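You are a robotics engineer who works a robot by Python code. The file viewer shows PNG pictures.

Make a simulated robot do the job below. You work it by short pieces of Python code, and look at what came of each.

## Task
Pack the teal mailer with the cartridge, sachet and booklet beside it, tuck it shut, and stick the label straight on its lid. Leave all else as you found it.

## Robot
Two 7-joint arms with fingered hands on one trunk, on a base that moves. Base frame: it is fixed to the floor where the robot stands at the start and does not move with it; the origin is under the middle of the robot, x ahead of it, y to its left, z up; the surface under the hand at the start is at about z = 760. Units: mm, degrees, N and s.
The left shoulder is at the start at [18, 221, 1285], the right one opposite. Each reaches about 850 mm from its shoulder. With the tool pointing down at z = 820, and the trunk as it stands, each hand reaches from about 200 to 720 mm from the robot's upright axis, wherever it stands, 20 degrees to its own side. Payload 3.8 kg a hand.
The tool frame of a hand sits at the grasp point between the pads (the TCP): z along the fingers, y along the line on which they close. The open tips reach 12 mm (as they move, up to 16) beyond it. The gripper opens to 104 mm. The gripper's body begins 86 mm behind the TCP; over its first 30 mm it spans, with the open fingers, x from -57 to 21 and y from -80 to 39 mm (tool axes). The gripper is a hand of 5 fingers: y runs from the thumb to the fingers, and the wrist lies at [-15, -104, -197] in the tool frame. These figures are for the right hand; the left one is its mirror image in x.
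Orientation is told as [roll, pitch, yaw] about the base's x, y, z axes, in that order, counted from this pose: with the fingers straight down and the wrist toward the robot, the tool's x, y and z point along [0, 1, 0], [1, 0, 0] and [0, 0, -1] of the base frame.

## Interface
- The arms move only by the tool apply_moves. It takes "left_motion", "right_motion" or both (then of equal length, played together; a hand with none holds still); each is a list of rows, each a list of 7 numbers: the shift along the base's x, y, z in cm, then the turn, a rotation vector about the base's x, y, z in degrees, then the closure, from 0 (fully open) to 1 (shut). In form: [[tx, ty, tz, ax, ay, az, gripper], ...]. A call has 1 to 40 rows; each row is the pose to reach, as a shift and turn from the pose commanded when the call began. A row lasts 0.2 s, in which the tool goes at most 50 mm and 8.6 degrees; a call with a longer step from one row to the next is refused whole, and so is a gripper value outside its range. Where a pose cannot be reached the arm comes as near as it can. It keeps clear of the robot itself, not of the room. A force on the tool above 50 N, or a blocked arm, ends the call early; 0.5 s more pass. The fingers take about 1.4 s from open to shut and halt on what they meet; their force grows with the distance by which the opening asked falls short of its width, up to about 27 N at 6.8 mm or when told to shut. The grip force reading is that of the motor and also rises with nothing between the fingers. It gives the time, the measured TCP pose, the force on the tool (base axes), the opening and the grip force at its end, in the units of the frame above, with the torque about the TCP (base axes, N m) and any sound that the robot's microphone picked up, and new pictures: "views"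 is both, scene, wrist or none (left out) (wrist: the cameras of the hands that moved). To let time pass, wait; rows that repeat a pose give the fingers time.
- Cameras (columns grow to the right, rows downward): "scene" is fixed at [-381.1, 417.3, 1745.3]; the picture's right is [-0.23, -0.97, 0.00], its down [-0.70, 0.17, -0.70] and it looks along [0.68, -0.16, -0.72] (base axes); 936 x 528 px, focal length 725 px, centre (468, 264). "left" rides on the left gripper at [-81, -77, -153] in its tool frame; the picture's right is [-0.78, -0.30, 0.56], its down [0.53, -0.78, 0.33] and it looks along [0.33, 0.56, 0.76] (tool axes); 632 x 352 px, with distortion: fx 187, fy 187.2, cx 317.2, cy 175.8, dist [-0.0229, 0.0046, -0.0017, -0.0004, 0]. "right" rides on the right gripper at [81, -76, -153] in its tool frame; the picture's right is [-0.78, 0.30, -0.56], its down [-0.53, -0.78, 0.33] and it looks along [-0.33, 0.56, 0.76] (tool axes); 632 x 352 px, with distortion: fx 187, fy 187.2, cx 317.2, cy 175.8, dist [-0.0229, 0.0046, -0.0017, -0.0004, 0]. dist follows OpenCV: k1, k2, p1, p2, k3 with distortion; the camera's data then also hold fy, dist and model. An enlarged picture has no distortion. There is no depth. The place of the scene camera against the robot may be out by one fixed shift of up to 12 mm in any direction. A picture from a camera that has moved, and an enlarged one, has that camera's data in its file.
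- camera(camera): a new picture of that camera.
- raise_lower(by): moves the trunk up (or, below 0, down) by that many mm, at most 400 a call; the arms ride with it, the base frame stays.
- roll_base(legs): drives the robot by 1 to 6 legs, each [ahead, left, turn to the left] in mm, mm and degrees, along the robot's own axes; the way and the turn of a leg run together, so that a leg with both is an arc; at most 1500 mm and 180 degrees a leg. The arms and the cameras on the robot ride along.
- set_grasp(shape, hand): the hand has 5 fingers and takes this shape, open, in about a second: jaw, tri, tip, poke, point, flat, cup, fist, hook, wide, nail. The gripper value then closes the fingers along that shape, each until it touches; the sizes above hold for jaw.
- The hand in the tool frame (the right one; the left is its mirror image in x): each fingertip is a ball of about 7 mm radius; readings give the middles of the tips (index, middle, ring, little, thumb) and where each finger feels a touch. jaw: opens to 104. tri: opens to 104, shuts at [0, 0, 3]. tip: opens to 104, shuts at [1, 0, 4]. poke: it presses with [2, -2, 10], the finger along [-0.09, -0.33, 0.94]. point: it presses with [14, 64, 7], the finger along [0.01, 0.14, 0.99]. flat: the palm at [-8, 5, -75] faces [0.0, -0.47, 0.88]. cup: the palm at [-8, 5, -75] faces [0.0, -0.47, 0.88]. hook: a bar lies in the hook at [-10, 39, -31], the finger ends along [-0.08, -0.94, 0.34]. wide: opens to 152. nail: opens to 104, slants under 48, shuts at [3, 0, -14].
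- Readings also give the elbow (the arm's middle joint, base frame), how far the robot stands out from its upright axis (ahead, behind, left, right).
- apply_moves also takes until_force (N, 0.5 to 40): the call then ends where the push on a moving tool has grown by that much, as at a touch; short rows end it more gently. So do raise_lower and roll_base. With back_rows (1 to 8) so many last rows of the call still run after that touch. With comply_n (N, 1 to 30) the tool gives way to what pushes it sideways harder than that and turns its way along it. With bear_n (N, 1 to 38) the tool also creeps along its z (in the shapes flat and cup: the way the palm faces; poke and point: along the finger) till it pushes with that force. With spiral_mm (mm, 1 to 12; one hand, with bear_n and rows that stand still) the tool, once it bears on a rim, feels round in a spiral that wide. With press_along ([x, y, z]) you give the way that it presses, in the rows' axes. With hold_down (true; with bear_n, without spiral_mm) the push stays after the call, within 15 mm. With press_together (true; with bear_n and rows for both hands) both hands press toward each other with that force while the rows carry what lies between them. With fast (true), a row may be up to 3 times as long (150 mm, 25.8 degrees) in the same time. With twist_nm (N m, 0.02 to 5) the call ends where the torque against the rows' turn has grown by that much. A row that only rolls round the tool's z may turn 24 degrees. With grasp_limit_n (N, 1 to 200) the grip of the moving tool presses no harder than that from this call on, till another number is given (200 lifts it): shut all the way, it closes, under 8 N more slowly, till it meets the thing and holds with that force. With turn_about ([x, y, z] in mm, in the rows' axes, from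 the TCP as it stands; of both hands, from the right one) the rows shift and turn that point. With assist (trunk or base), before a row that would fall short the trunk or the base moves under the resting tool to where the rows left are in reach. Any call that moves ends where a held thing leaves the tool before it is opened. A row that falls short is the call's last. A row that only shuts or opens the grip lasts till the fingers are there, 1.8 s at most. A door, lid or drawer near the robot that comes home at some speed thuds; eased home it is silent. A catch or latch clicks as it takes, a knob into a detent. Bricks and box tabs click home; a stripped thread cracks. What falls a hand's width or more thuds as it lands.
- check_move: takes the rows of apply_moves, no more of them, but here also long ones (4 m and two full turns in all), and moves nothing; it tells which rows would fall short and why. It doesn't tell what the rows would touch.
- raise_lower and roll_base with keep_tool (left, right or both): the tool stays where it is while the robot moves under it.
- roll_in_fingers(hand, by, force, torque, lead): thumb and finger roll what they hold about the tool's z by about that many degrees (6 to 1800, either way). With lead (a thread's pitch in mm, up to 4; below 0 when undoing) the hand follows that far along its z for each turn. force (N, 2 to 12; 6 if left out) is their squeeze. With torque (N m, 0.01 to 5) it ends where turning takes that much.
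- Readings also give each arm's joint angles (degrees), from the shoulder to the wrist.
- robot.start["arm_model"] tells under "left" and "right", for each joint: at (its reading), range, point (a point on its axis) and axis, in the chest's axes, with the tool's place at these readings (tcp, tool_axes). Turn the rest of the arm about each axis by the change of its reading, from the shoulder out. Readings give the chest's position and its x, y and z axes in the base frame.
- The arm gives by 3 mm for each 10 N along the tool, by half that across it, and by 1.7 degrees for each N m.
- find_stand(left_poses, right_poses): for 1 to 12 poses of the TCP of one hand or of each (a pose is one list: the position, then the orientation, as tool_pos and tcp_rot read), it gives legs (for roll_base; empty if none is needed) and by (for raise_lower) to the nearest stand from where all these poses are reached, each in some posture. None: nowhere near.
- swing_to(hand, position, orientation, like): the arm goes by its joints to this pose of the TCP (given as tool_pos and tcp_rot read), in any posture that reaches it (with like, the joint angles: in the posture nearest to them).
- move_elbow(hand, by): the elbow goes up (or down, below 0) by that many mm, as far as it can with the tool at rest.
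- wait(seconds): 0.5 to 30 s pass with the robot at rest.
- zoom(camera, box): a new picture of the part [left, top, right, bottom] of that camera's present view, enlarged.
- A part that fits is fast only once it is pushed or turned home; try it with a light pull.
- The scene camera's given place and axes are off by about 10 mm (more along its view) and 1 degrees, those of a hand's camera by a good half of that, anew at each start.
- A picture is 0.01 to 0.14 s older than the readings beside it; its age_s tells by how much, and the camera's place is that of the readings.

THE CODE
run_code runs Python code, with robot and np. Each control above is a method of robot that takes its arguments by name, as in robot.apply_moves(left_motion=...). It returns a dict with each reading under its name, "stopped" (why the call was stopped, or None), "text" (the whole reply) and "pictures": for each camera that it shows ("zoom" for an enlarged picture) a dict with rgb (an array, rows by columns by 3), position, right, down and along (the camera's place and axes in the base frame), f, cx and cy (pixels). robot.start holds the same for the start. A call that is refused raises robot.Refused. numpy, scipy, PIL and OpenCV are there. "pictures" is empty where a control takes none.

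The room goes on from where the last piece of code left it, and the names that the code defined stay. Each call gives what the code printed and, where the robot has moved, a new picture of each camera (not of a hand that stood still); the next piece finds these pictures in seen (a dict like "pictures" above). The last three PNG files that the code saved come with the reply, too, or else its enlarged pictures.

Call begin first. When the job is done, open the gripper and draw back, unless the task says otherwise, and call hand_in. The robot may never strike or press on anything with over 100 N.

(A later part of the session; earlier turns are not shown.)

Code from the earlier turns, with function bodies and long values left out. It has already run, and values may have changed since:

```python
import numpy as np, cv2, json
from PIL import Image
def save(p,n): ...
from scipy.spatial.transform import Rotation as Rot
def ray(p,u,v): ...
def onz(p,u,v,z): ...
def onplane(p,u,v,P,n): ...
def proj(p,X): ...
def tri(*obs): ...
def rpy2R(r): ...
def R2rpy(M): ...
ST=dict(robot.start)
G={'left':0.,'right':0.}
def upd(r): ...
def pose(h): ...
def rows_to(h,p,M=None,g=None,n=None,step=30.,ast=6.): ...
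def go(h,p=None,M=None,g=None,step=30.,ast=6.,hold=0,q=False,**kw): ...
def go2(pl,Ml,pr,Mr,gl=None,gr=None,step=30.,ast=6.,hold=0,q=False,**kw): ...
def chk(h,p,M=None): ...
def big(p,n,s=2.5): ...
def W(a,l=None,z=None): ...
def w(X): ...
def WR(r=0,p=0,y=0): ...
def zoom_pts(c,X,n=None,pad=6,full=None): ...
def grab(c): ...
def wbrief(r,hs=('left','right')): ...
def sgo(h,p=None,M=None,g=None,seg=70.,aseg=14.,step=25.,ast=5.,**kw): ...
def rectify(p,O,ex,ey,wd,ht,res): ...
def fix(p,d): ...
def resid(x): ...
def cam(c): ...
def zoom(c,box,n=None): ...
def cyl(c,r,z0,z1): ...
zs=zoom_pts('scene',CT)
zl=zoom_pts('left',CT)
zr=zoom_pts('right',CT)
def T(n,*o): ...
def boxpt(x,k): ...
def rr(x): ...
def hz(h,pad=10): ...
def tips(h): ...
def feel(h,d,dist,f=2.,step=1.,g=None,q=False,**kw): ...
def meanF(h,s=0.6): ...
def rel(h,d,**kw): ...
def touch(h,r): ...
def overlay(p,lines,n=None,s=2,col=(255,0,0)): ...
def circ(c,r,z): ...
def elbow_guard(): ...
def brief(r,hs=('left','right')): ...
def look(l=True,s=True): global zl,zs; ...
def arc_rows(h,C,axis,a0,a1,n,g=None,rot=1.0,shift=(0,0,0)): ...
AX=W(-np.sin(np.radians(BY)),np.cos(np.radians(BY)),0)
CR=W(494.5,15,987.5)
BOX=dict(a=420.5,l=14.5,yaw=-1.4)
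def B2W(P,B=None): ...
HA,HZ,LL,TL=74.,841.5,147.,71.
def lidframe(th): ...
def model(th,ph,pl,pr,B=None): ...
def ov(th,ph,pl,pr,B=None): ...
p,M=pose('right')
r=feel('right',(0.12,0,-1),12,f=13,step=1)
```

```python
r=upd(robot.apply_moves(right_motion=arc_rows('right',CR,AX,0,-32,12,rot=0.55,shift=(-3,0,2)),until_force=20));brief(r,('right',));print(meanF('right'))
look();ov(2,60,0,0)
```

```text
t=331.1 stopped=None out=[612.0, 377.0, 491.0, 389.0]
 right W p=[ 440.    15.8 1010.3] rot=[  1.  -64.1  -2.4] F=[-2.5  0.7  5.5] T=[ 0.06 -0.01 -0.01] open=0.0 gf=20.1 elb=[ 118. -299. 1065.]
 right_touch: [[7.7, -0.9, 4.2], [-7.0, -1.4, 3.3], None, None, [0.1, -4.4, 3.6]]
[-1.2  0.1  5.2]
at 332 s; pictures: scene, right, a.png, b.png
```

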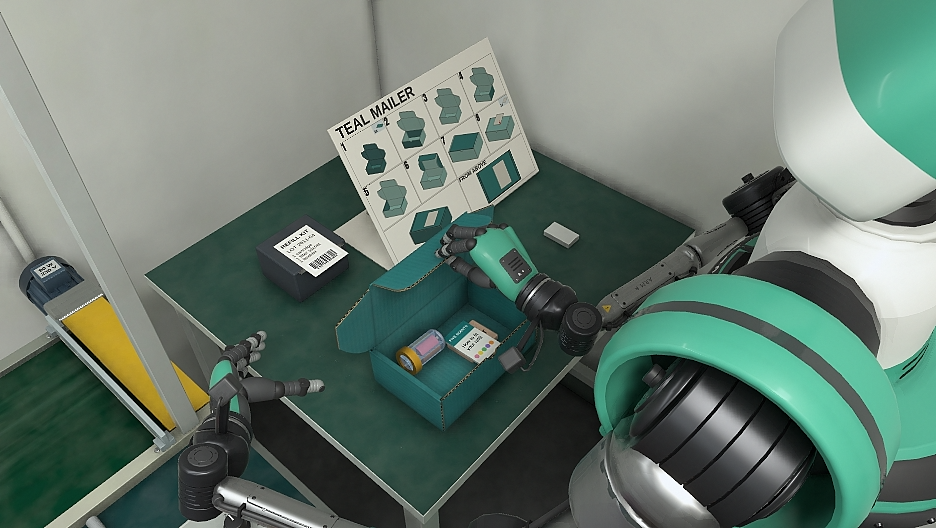

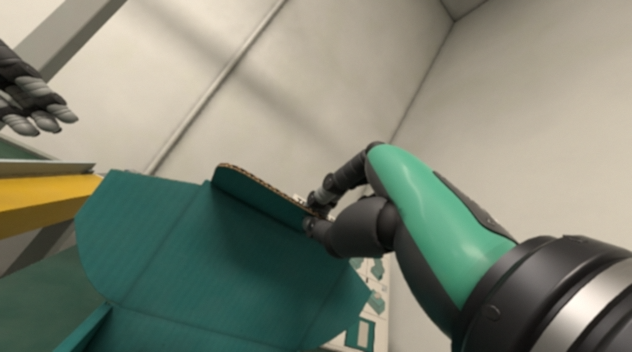

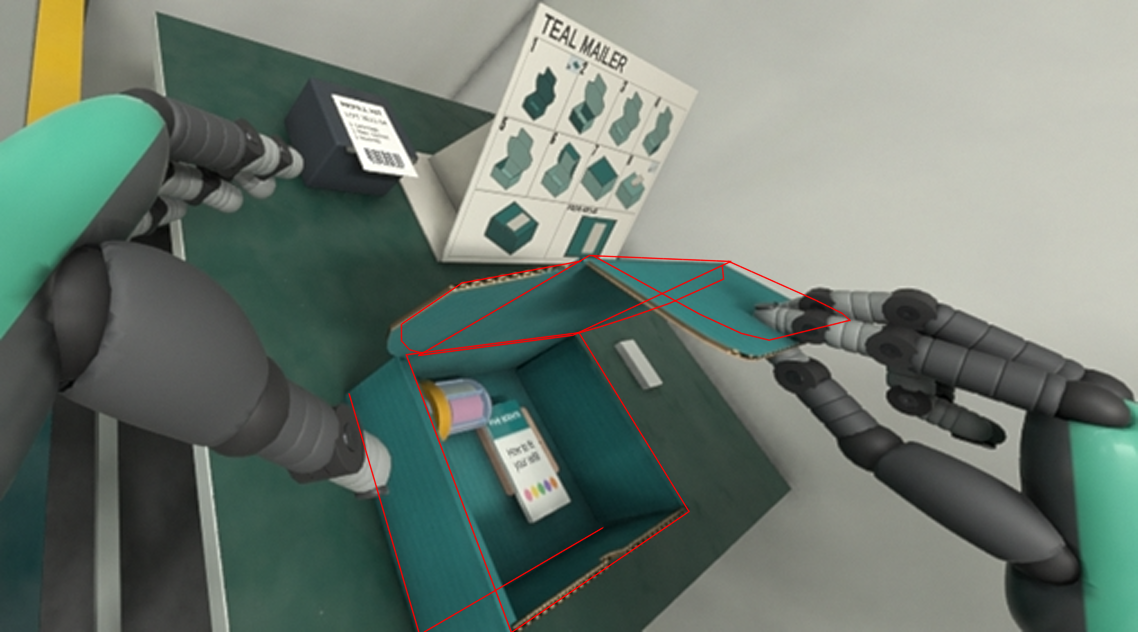

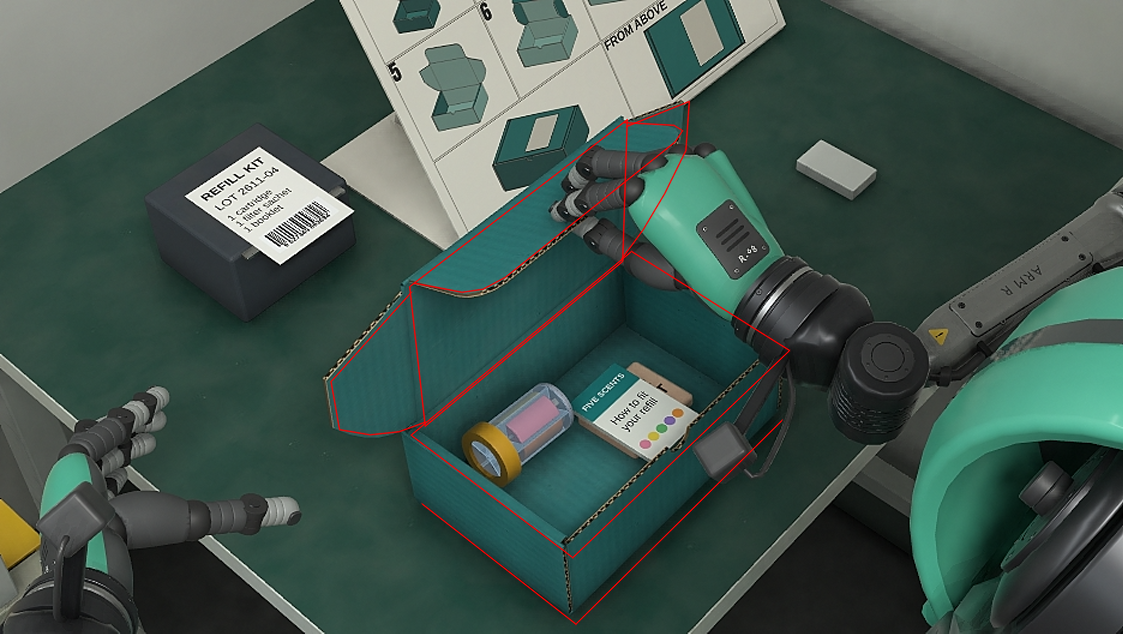

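```python
rows=arc_rows('right',CR,AX,0,-34,12,rot=0.65,shift=(-2,0,0))
print(robot.check_move(right_motion=rows)['text'][:60])
r=upd(robot.apply_moves(right_motion=rows,until_force=12,grasp_limit_n=12));brief(r,('right',));print(meanF('right'))
look();ov(2,100,0,0)
```

```text
every row is in reach
right fingertips at the last pose, as 
t=334.6 stopped=None out=[613.0, 377.0, 491.0, 364.0]
 right W p=[434.6  15.3 974.6] rot=[  7.6 -86.   -9.1] F=[-0.9 -0.2  3.9] T=[ 0.05 -0.06  0.04] open=0.0 gf=12.3 elb=[ 118. -253. 1051.]
 right_touch: [[8.8, -0.2, 5.2], [-9.0, -0.5, 3.1], None, None, [-0.3, -4.9, 2.8]]
[-1.2 -1.   3.8]
at 335 s; pictures: scene, right, a.png, b.png
```

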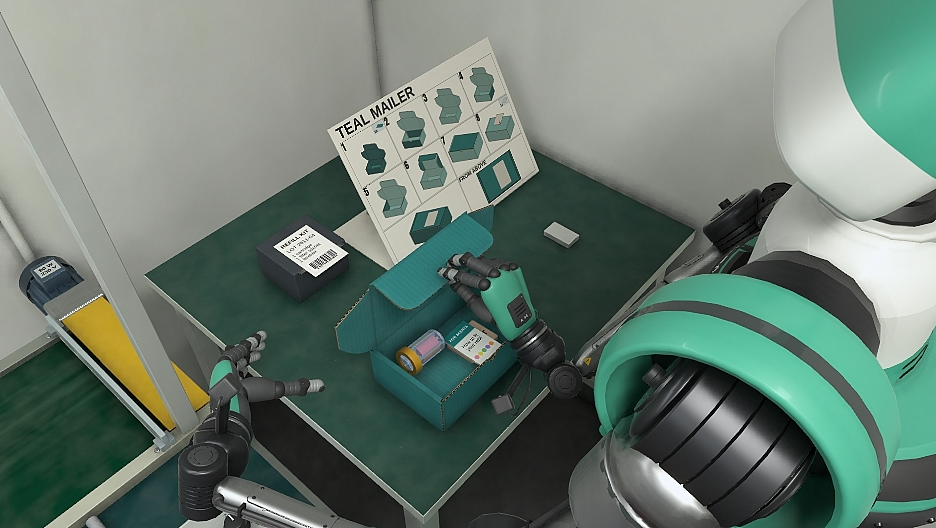

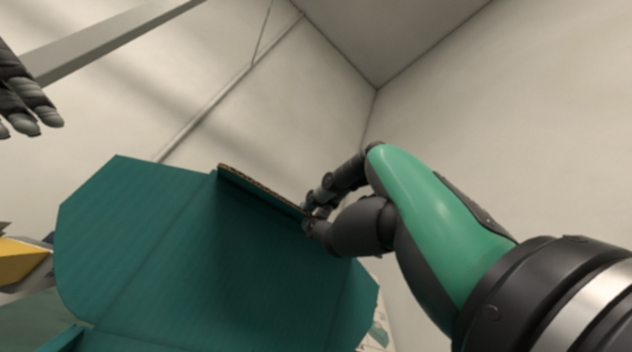

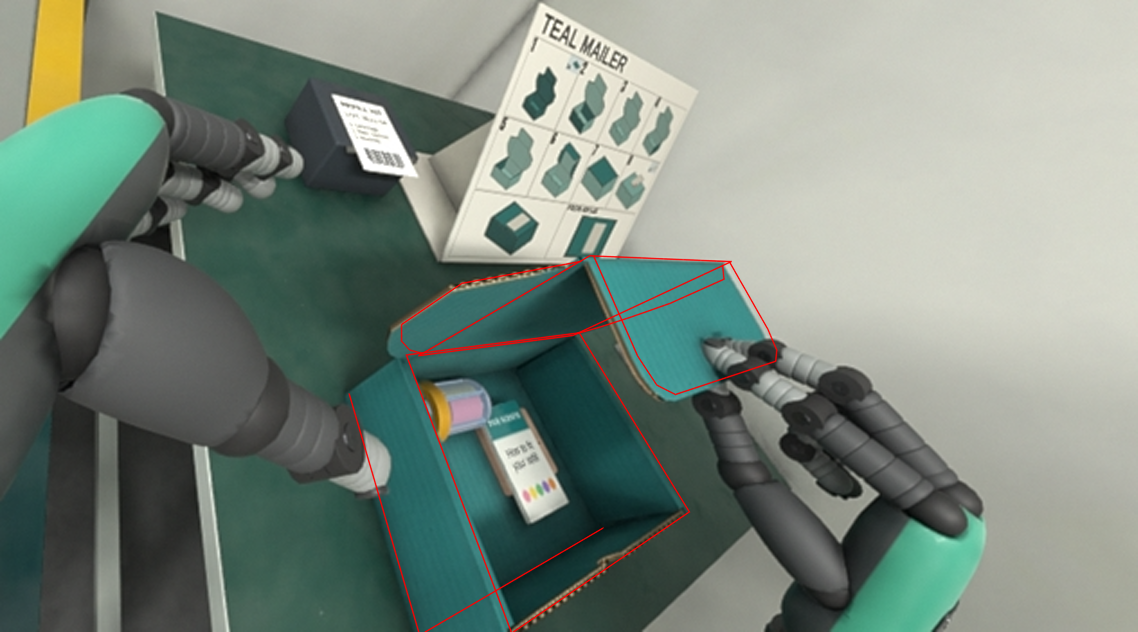

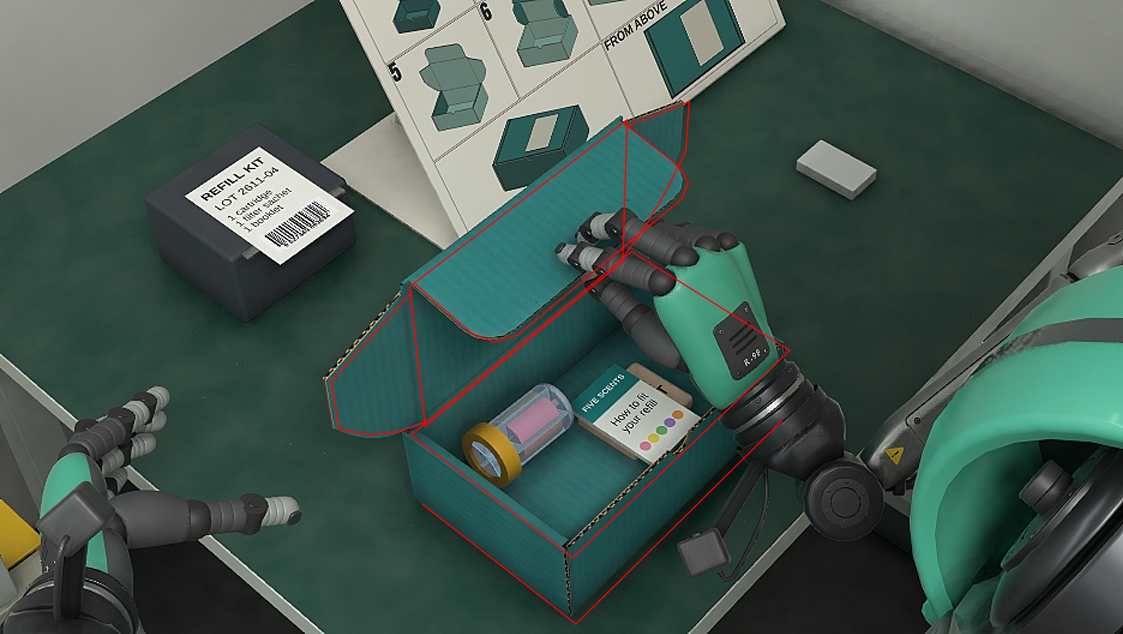

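```python
def tuckang():
    p=w(pose('right')[0]);return np.degrees(np.arctan2(494.5-p[0],p[2]-987.5)).round(1)
r=upd(robot.apply_moves(right_motion=arc_rows('right',CR,AX,0,-19,8,rot=0.4),until_force=10));brief(r,('right',));print(tuckang(),meanF('right'))
look();ov(2,120,0,0);Image.open('a.png').save('c.png')
for i in range(3):
    r=upd(robot.apply_moves(right_motion=arc_rows('right',CR,AX,0,10,3,rot=0.3)));print(tuckang(),meanF('right',1.0),w(ST['right_torque'])*100)
look();ov(2,tuckang(),0,0)
```

```text
t=337.5 stopped=None out=[612.0, 377.0, 491.0, 364.0]
 right W p=[441.1  15.  957.8] rot=[ 173.   -86.  -174.3] F=[-1.6 -0.4  8.3] T=[ 0.06 -0.27  0.01] open=0.0 gf=12.5 elb=[ 120. -212. 1046.]
 right_touch: [[10.0, -0.3, 5.1], [-7.3, 1.8, 8.3], None, None, [1.4, -7.5, -6.6]]
119.1 [-1.4  0.3  7.6]
110.6 [-0.5 -0.3  3.5] [  7.6 -13.2   1. ]
100.6 [-0.3  0.   1.9] [ 8.6 -5.2 -1. ]
90.6 [-0.   0.3  0.9] [ 1.8 -2.6 -3. ]
at 344 s; pictures: scene, right, c.png, a.png, b.png
```

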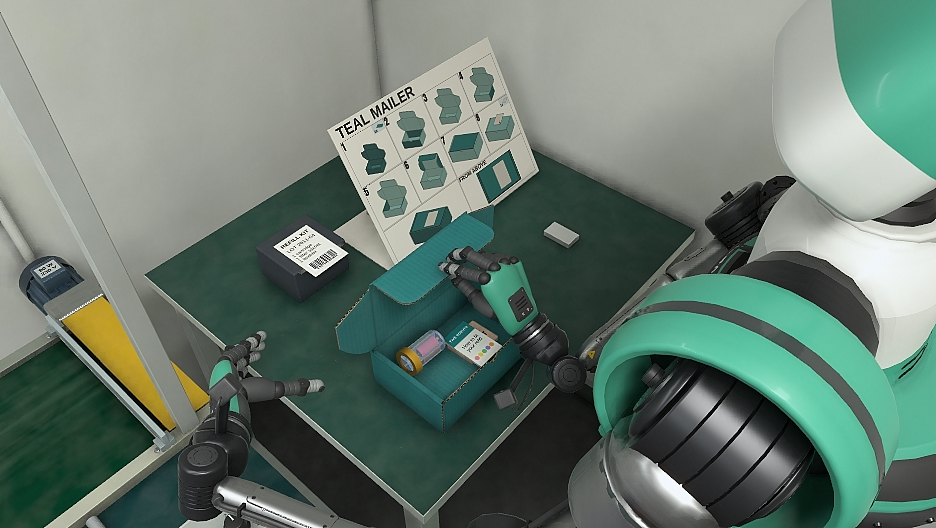

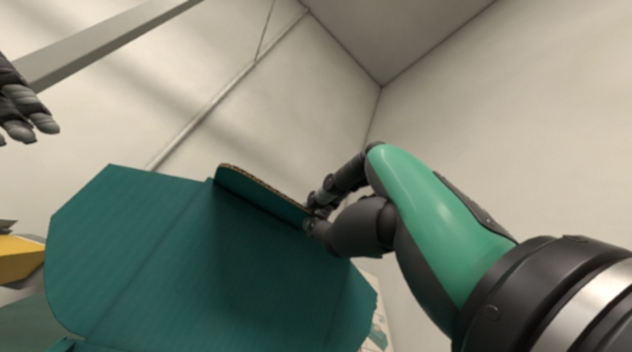

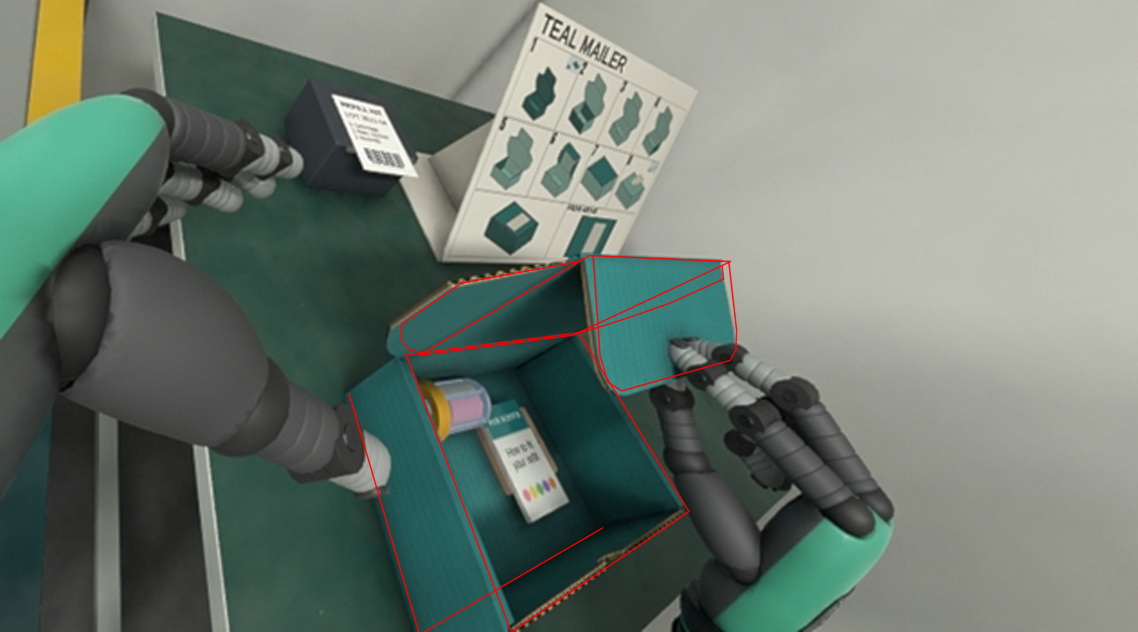

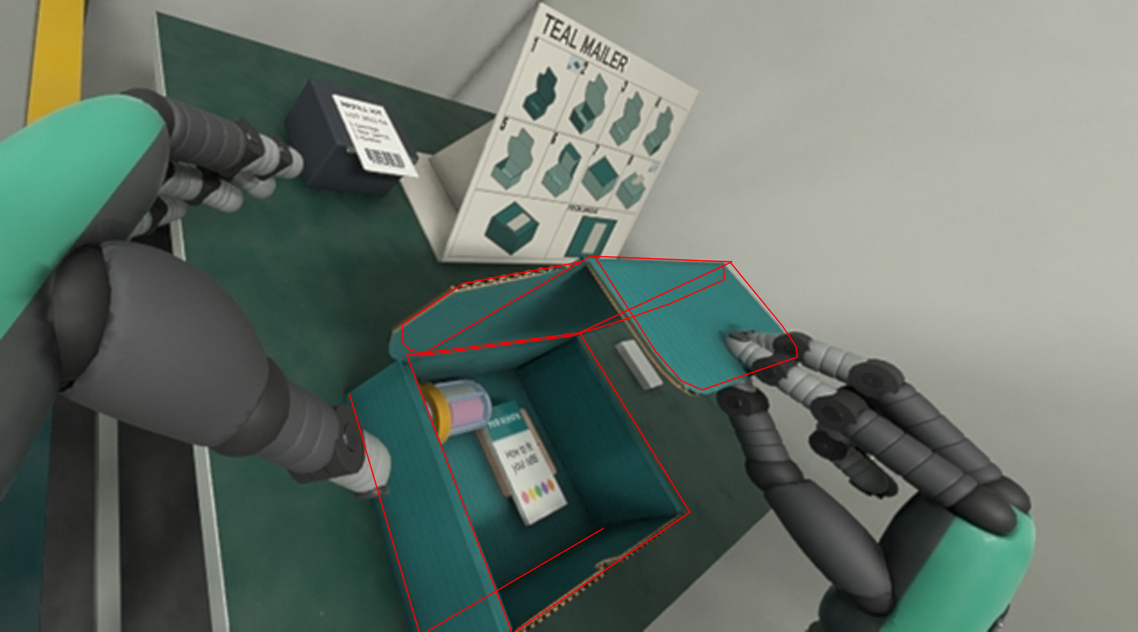

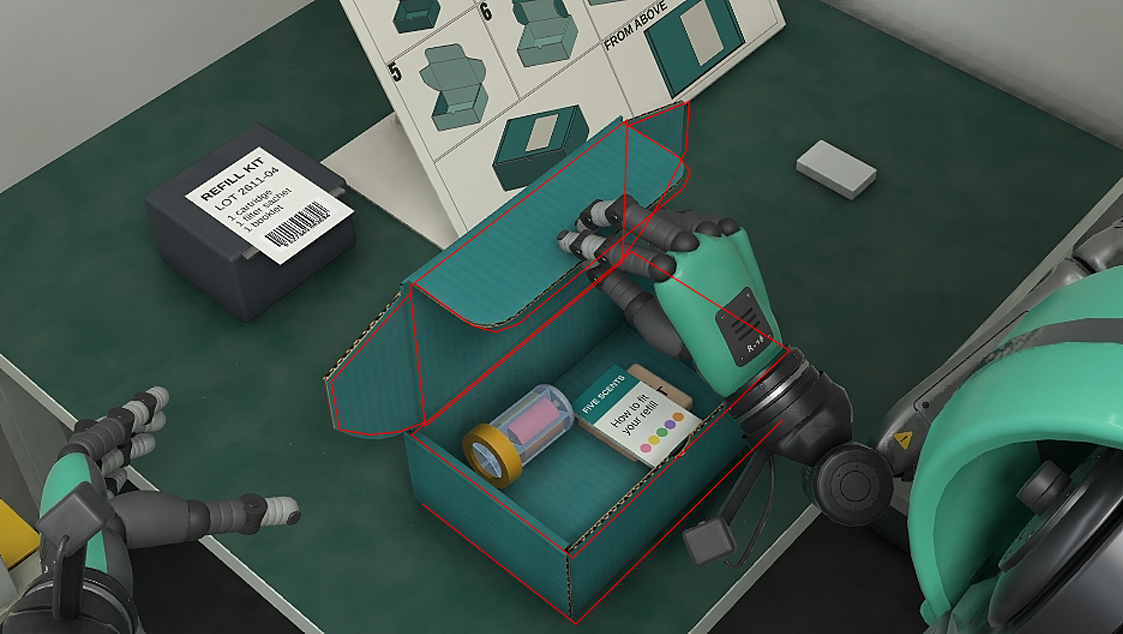

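```python
r=upd(robot.apply_moves(right_motion=arc_rows('right',CR,AX,0,7,3,rot=0.6)));print(tuckang(),meanF('right',1.0))
go('right',g=0.7,hold=2)
rel('right',(-55,0,0),step=8,q=True)
sgo('right',W(340,-120,1000),WR(0,-45,0))
look();ov(2,83,0,0)
```

```text
85.0 [0.1 0.1 0.7]
t=348.0 stopped=None out=[613.0, 377.0, 491.0, 367.0]
 right W p=[434.   16.9 993.1] rot=[  1.3 -79.9  -2.5] F=[ 0.6  0.7 -0.5] T=[-0.    0.03  0.03] open=30.5 gf=0.0 elb=[ 117. -275. 1056.]
  elbow lowered [   0.2 -430.9 1131.4]
  elbow lowered [ -55.5 -406.3 1101.2]
t=353.1 stopped=None out=[613.0, 377.0, 491.0, 504.0]
 right W p=[ 340.  -118.8 1000.3] rot=[  0.1 -45.2   0.1] F=[ 1.2  0.4 -0.4] T=[0.01 0.   0.01] open=30.5 gf=0.0 elb=[ -56. -406. 1101.]
at 355 s; pictures: scene, right, a.png, b.png
```

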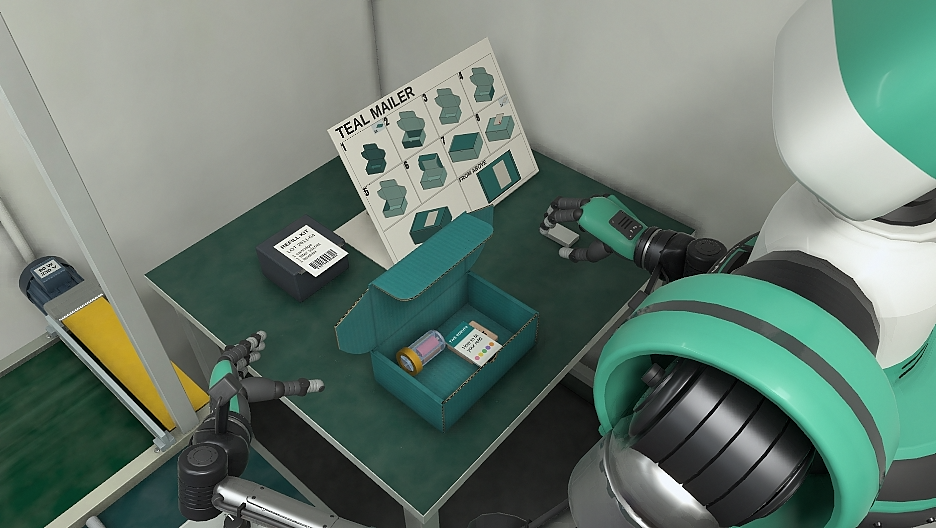

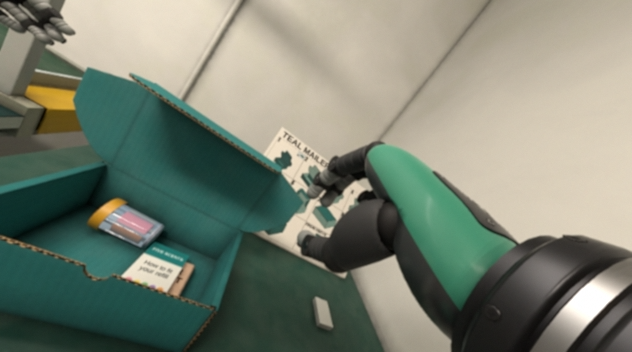

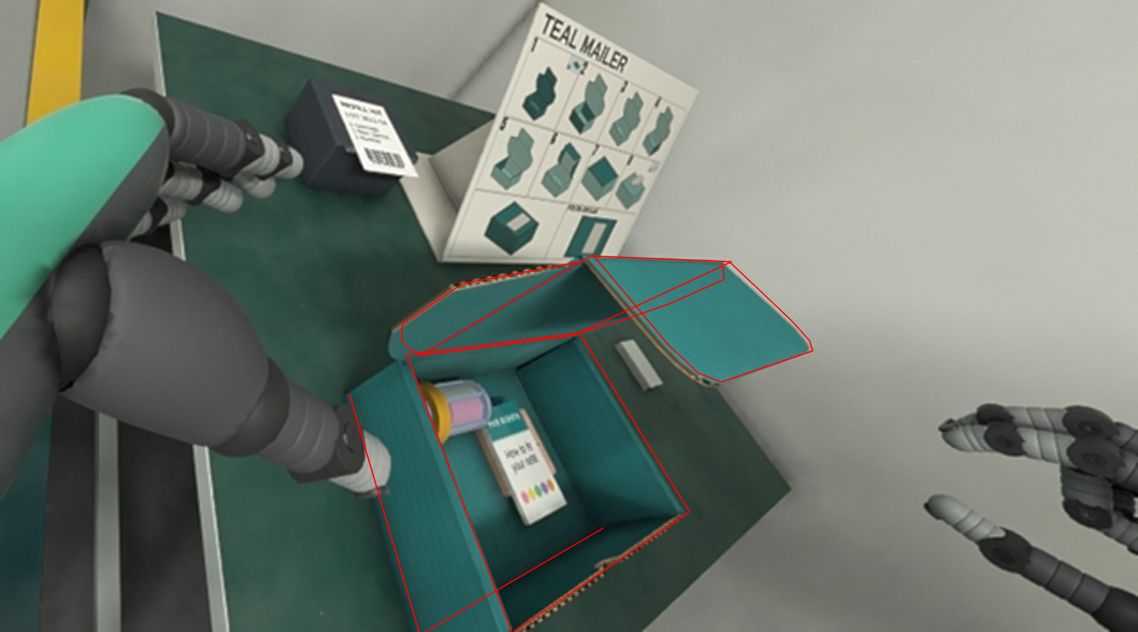

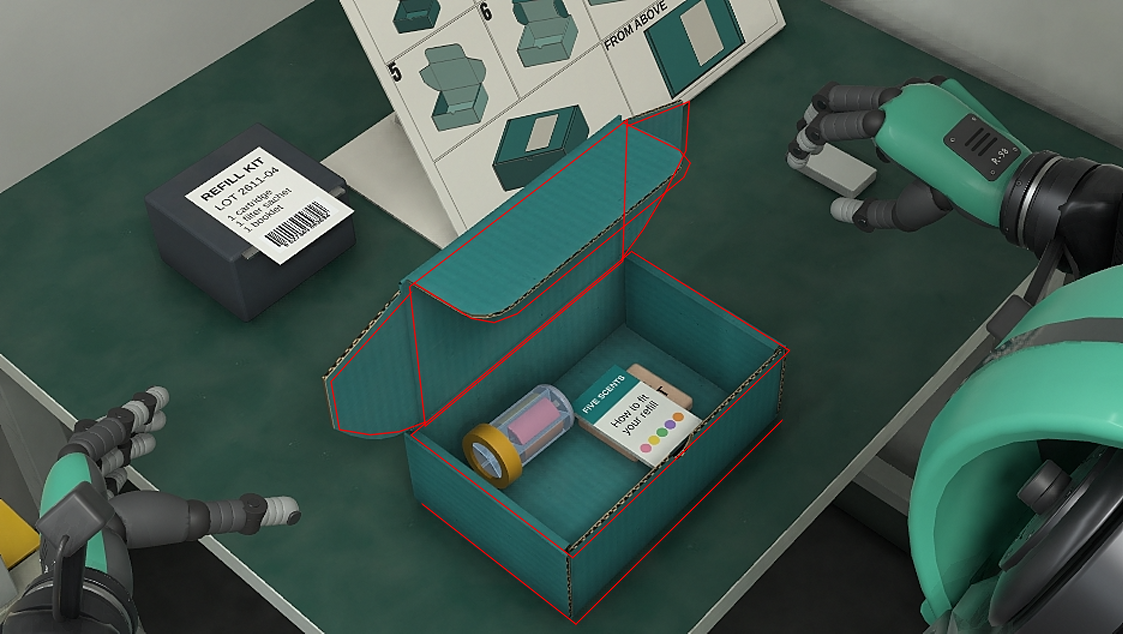

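```python
def ear(s,psi,eta,r=58.,z=933.,x0=73.5,roll=70.,off=0.):
    e=np.array([-np.sin(np.radians(psi)),s*np.cos(np.radians(psi)),0]);no=np.array([np.cos(np.radians(psi)),s*np.sin(np.radians(psi)),0])
    return W(B2W(np.array([x0,s*102.,z])+r*e+off*no)),WR(-s*roll,0,BOX['yaw']+s*eta)
upd(robot.set_grasp(shape='tri',hand='left'));G['left']=0
go('left',g=0.55,hold=1,q=True)
sgo('left',*ear(1,0,15,r=100),seg=40,aseg=8)
go('right',g=0.55,q=True)
sgo('right',W(420,-170,980),WR(30,-20,-15),seg=30,aseg=6)
sgo('right',*ear(-1,0,15,r=100),seg=30,aseg=6)
```

```text
t=359.4 stopped=None out=[592.0, 377.0, 412.0, 504.0]
 left W p=[499.3 215.5 934.1] rot=[-69.6   0.   13.5] F=[ 0.1  0.5 -0.3] T=[ 0.   -0.03  0.05] open=46.1 gf=0.1 elb=[  33.  310. 1026.]
  elbow lowered [ -65.3 -399.8 1099.7]
  elbow lowered [ -41.7 -404.4 1096. ]
t=366.0 stopped=None out=[593.0, 377.0, 412.0, 510.0]
 right W p=[ 419.9 -171.6  980.3] rot=[ 30.4 -20.1 -15.1] F=[-0.1 -0.2  0.1] T=[-0.01 -0.    0.01] open=44.9 gf=0.1 elb=[ -42. -404. 1096.]
  elbow lowered [ -20.  -405.  1098.5]
  elbow lowered [   2.6 -405.8 1099.3]
t=375.5 stopped=None out=[593.0, 377.0, 412.0, 454.0]
 right W p=[ 488.  -190.5  932.7] rot=[ 70.    0.  -16.4] F=[ 0.2 -0.1  0.1] T=[-0.01 -0.01 -0.02] open=44.9 gf=0.0 elb=[  13. -360. 1062.]
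at 376 s; pictures: scene, right, left
```

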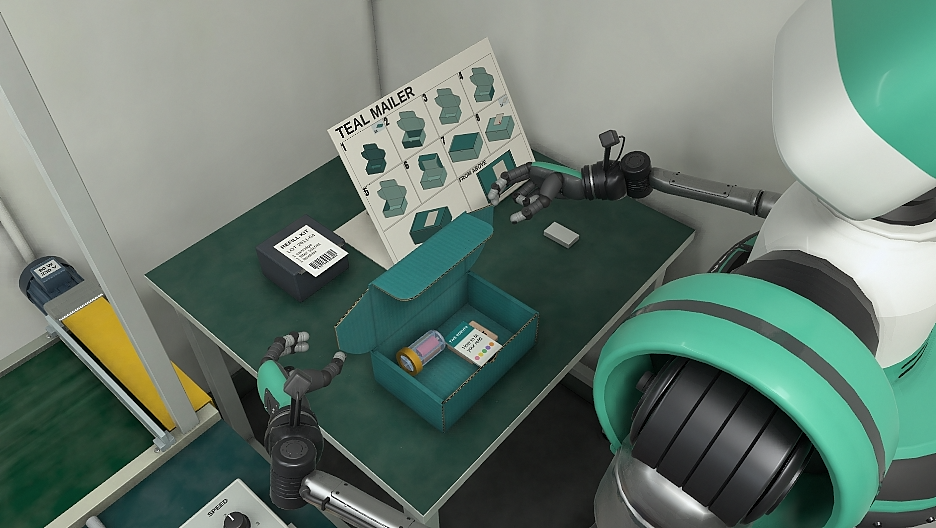

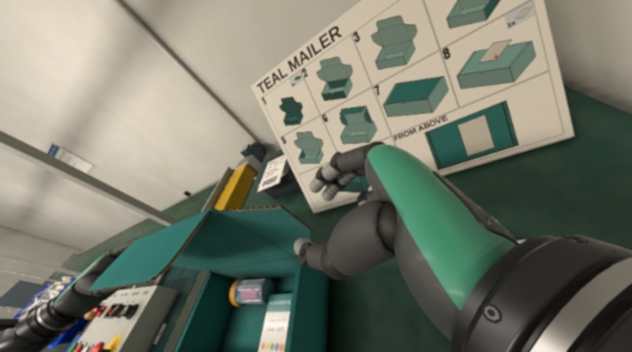

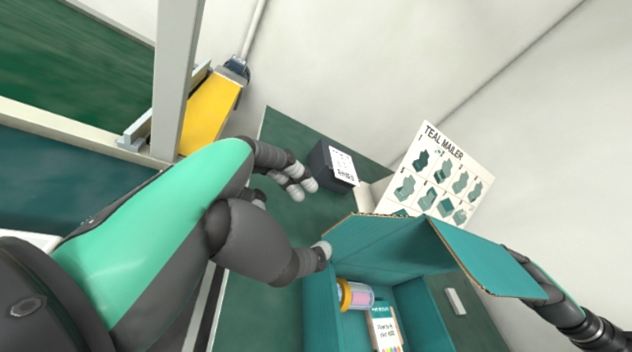

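```python
def look3(th=None,ph=82,pl=0,pr=0,boxl=[230,130,570,352],boxr=[62,130,402,352]):
    global zl,zs,zr
    zl=zoom('left',boxl);zr=zoom('right',boxr);zs=zoom('scene',[270,150,590,440])
    m=[] if th is None else model(th,ph,pl,pr)
    overlay(zl,m,'a.png',1.7);overlay(zr,m,'c.png',1.7);overlay(zs,m,'b.png',1.2)
r=go2(*ear(1,0,15),*ear(-1,0,15),step=4,until_force=2)
print(tips('left'),tips('right'))
look3(0.5)
```

```text
t=378.3 stopped=None out=[590.0, 377.0, 369.0, 451.0]
 left W p=[497.6 173.4 933.9] rot=[-70.   -0.1  14. ] F=[ 1.   0.1 -0.4] T=[ 0.01  0.01 -0.01] open=46.1 gf=0.0 elb=[  22.  311. 1020.]
 right W p=[ 489.6 -145.2  932.7] rot=[ 69.9   0.  -16.4] F=[ 0.2  0.3 -0.7] T=[-0.02 -0.02  0.02] open=44.9 gf=0.0 elb=[  16. -350. 1060.]
[[528.3 173.7 940.9]
 [527.2 180.1 924.2]
 [475.8 230.4 928.5]
 [472.3 239.5 921.2]
 [467.7 162.8 932.4]] [[ 519.7 -148.4  938.7]
 [ 517.8 -152.7  923. ]
 [ 465.9 -200.9  928.1]
 [ 462.2 -210.1  918.6]
 [ 460.4 -133.9  931.5]]
at 378 s; pictures: scene, right, left, a.png, c.png, b.png
```

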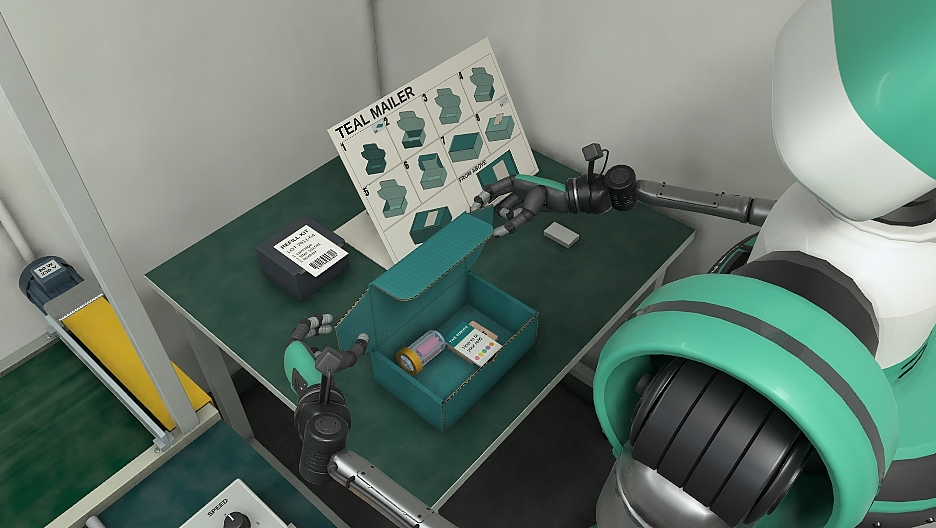

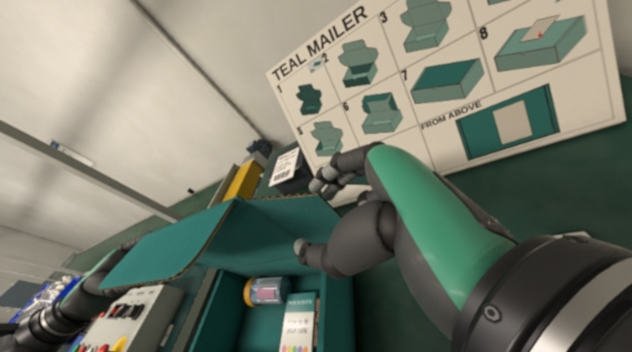

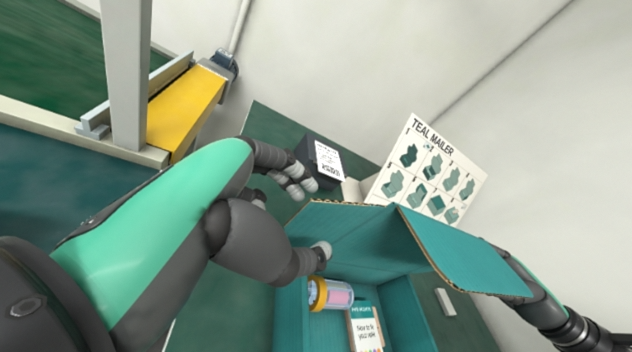

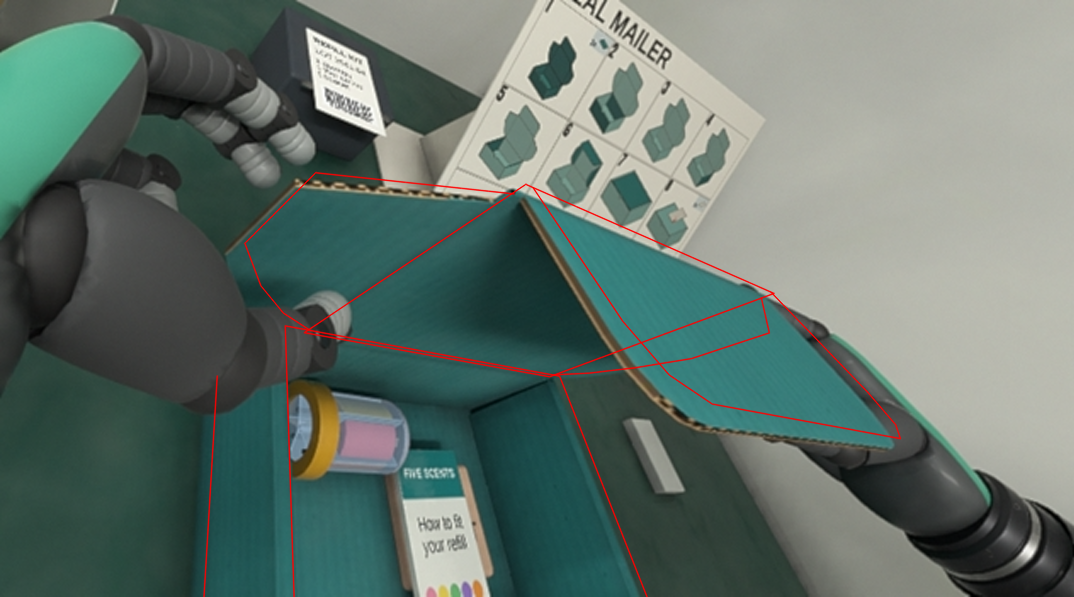

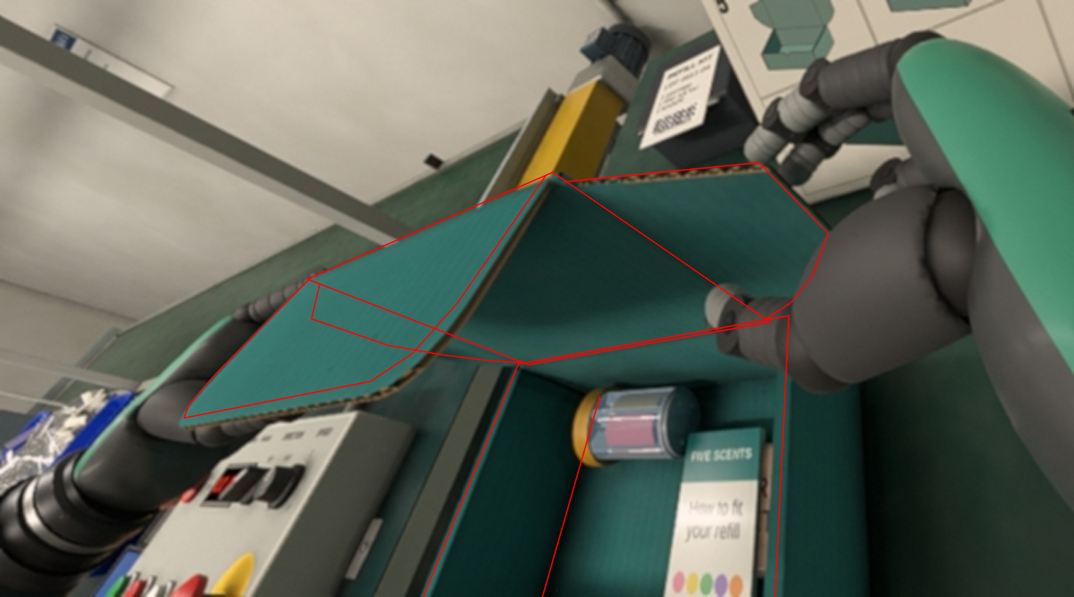

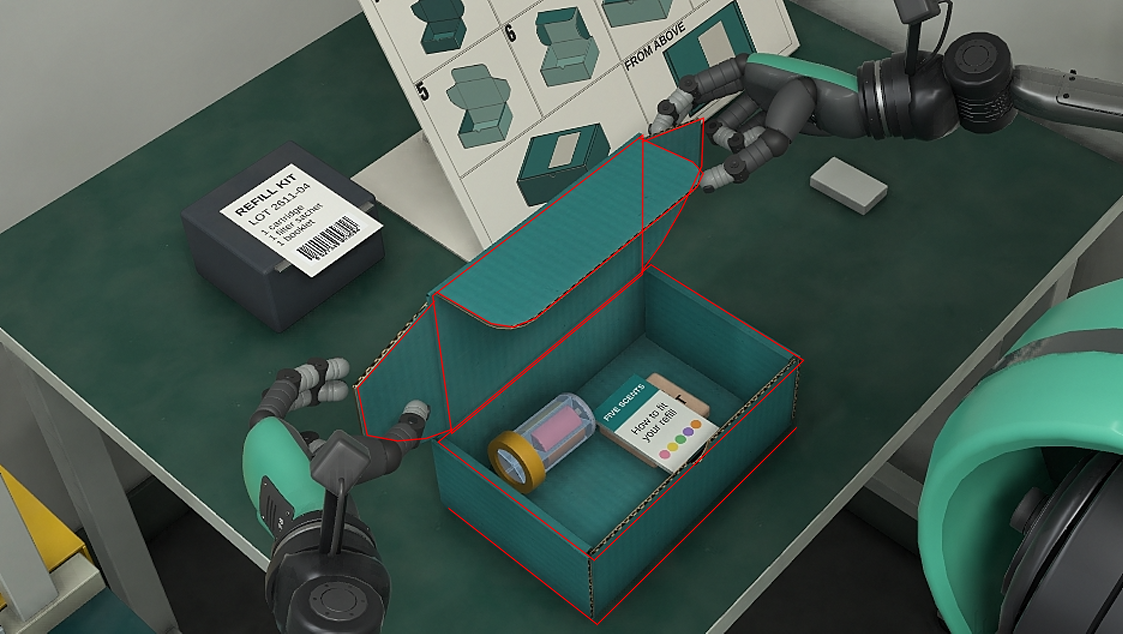

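```python
def path2(seq,g=None,**kw):
    pl,Ml=pose('left');pr,Mr=pose('right');a=[];b=[]
    for (p1,M1),(p2,M2) in seq:
        a.append(list((p1-pl)/10)+list(Rot.from_matrix(M1@Ml.T).as_rotvec(degrees=True))+[G['left']])
        b.append(list((p2-pr)/10)+list(Rot.from_matrix(M2@Mr.T).as_rotvec(degrees=True))+[G['right']])
    c=robot.check_move(left_motion=a,right_motion=b)['text']
    if 'every row' not in c: raise RuntimeError(c)
    r=upd(robot.apply_moves(left_motion=a,right_motion=b,**kw));brief(r);return r
def earpath(p0,p1,e0,e1,n,**k):
    return [(ear(1,p0+(p1-p0)*t,e0+(e1-e0)*t,**k),ear(-1,p0+(p1-p0)*t,e0+(e1-e0)*t,**k)) for t in np.arange(1,n+1)/n]
def MF():
    r=upd(robot.wait(seconds=.6));print(' mean F L',w(r['left_mean force']),'R',w(r['right_mean force']))
r=go2(None,None,None,None,1,1,hold=4,grasp_limit_n=20);MF()
r=path2(earpath(0,8,15,38,8),until_force=8);MF()
if not r['stopped']: r=path2(earpath(8,40,38,50,12),until_force=10);MF()
look3(0.5,82,40,40)
```

```text
t=381.8 stopped=None out=[570.0, 377.0, 369.0, 451.0]
 left W p=[497.5 172.8 933.8] rot=[-70.   -0.2  14. ] F=[ 1.2 -1.7  0. ] T=[-0.   -0.04 -0.01] open=0.0 gf=19.9 elb=[  22.  313. 1019.]
 right W p=[ 490.7 -142.8  933.9] rot=[ 70.1  -0.1 -16.3] F=[0.8 2.4 3.8] T=[ 0.04 -0.05  0.01] open=0.0 gf=19.6 elb=[  20. -356. 1062.]
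 left_touch: [[-8.5, -0.1, 2.5], [9.1, -0.1, 4.5], None, None, [-0.4, -4.1, 2.7]]
 right_touch: [[0.9, 0.2, 2.1], [-9.8, 2.2, 3.5], None, None, [-2.2, -3.0, 3.3]]
 mean F L [ 0.3 -1.8  0.6] R [0.5 1.5 1. ]
t=384.6 stopped=None out=[549.0, 377.0, 359.0, 364.0]
 left W p=[488.7 170.8 932.9] rot=[-70.3   0.   36.3] F=[-0.1 -3.5  1.9] T=[-0.01 -0.06 -0.12] open=0.0 gf=19.4 elb=[ -35.  269. 1014.]
 right W p=[ 482.  -145.9  934.4] rot=[ 69.9   0.1 -39.1] F=[0.4 3.1 0.1] T=[0.06 0.09 0.15] open=0.0 gf=20.3 elb=[ -48. -246. 1016.]
 left_touch: [[-7.6, -1.0, 1.3], [10.2, 1.2, 2.9], None, None, [0.0, -3.5, 4.0]]
 right_touch: [[10.9, -2.1, 2.0], [-11.2, 2.5, 1.7], None, None, [-0.2, -3.3, 3.5]]
 mean F L [ 0.2 -3.9  2.2] R [-0.8  3.3 -0.3]
t=390.6 stopped=None out=[514.0, 377.0, 359.0, 364.0]
 left W p=[459.9 160.9 933.2] rot=[-70.1  -0.1  48.8] F=[-0.7  2.5  1.9] T=[ 0.01 -0.06 -0.04] open=0.0 gf=20.4 elb=[ -67.  305. 1020.]
 right W p=[ 454.7 -136.2  933.4] rot=[ 70.3   0.  -51.9] F=[ 0.5 -1.9 -0.5] T=[-0.02  0.03 -0.01] open=0.0 gf=19.6 elb=[ -74. -259. 1020.]
 left_touch: [[-6.8, -1.4, 1.8], [8.8, -0.3, 3.2], None, None, [-0.9, -4.2, 2.5]]
 right_touch: [[9.2, -0.5, 4.4], [-8.8, 1.2, 2.1], None, None, [1.8, -2.8, 4.3]]
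 mean F L [-0.1  2.5  1. ] R [ 0.4 -3.1  0.3]
at 391 s; pictures: scene, right, left, a.png, c.png, b.png
```

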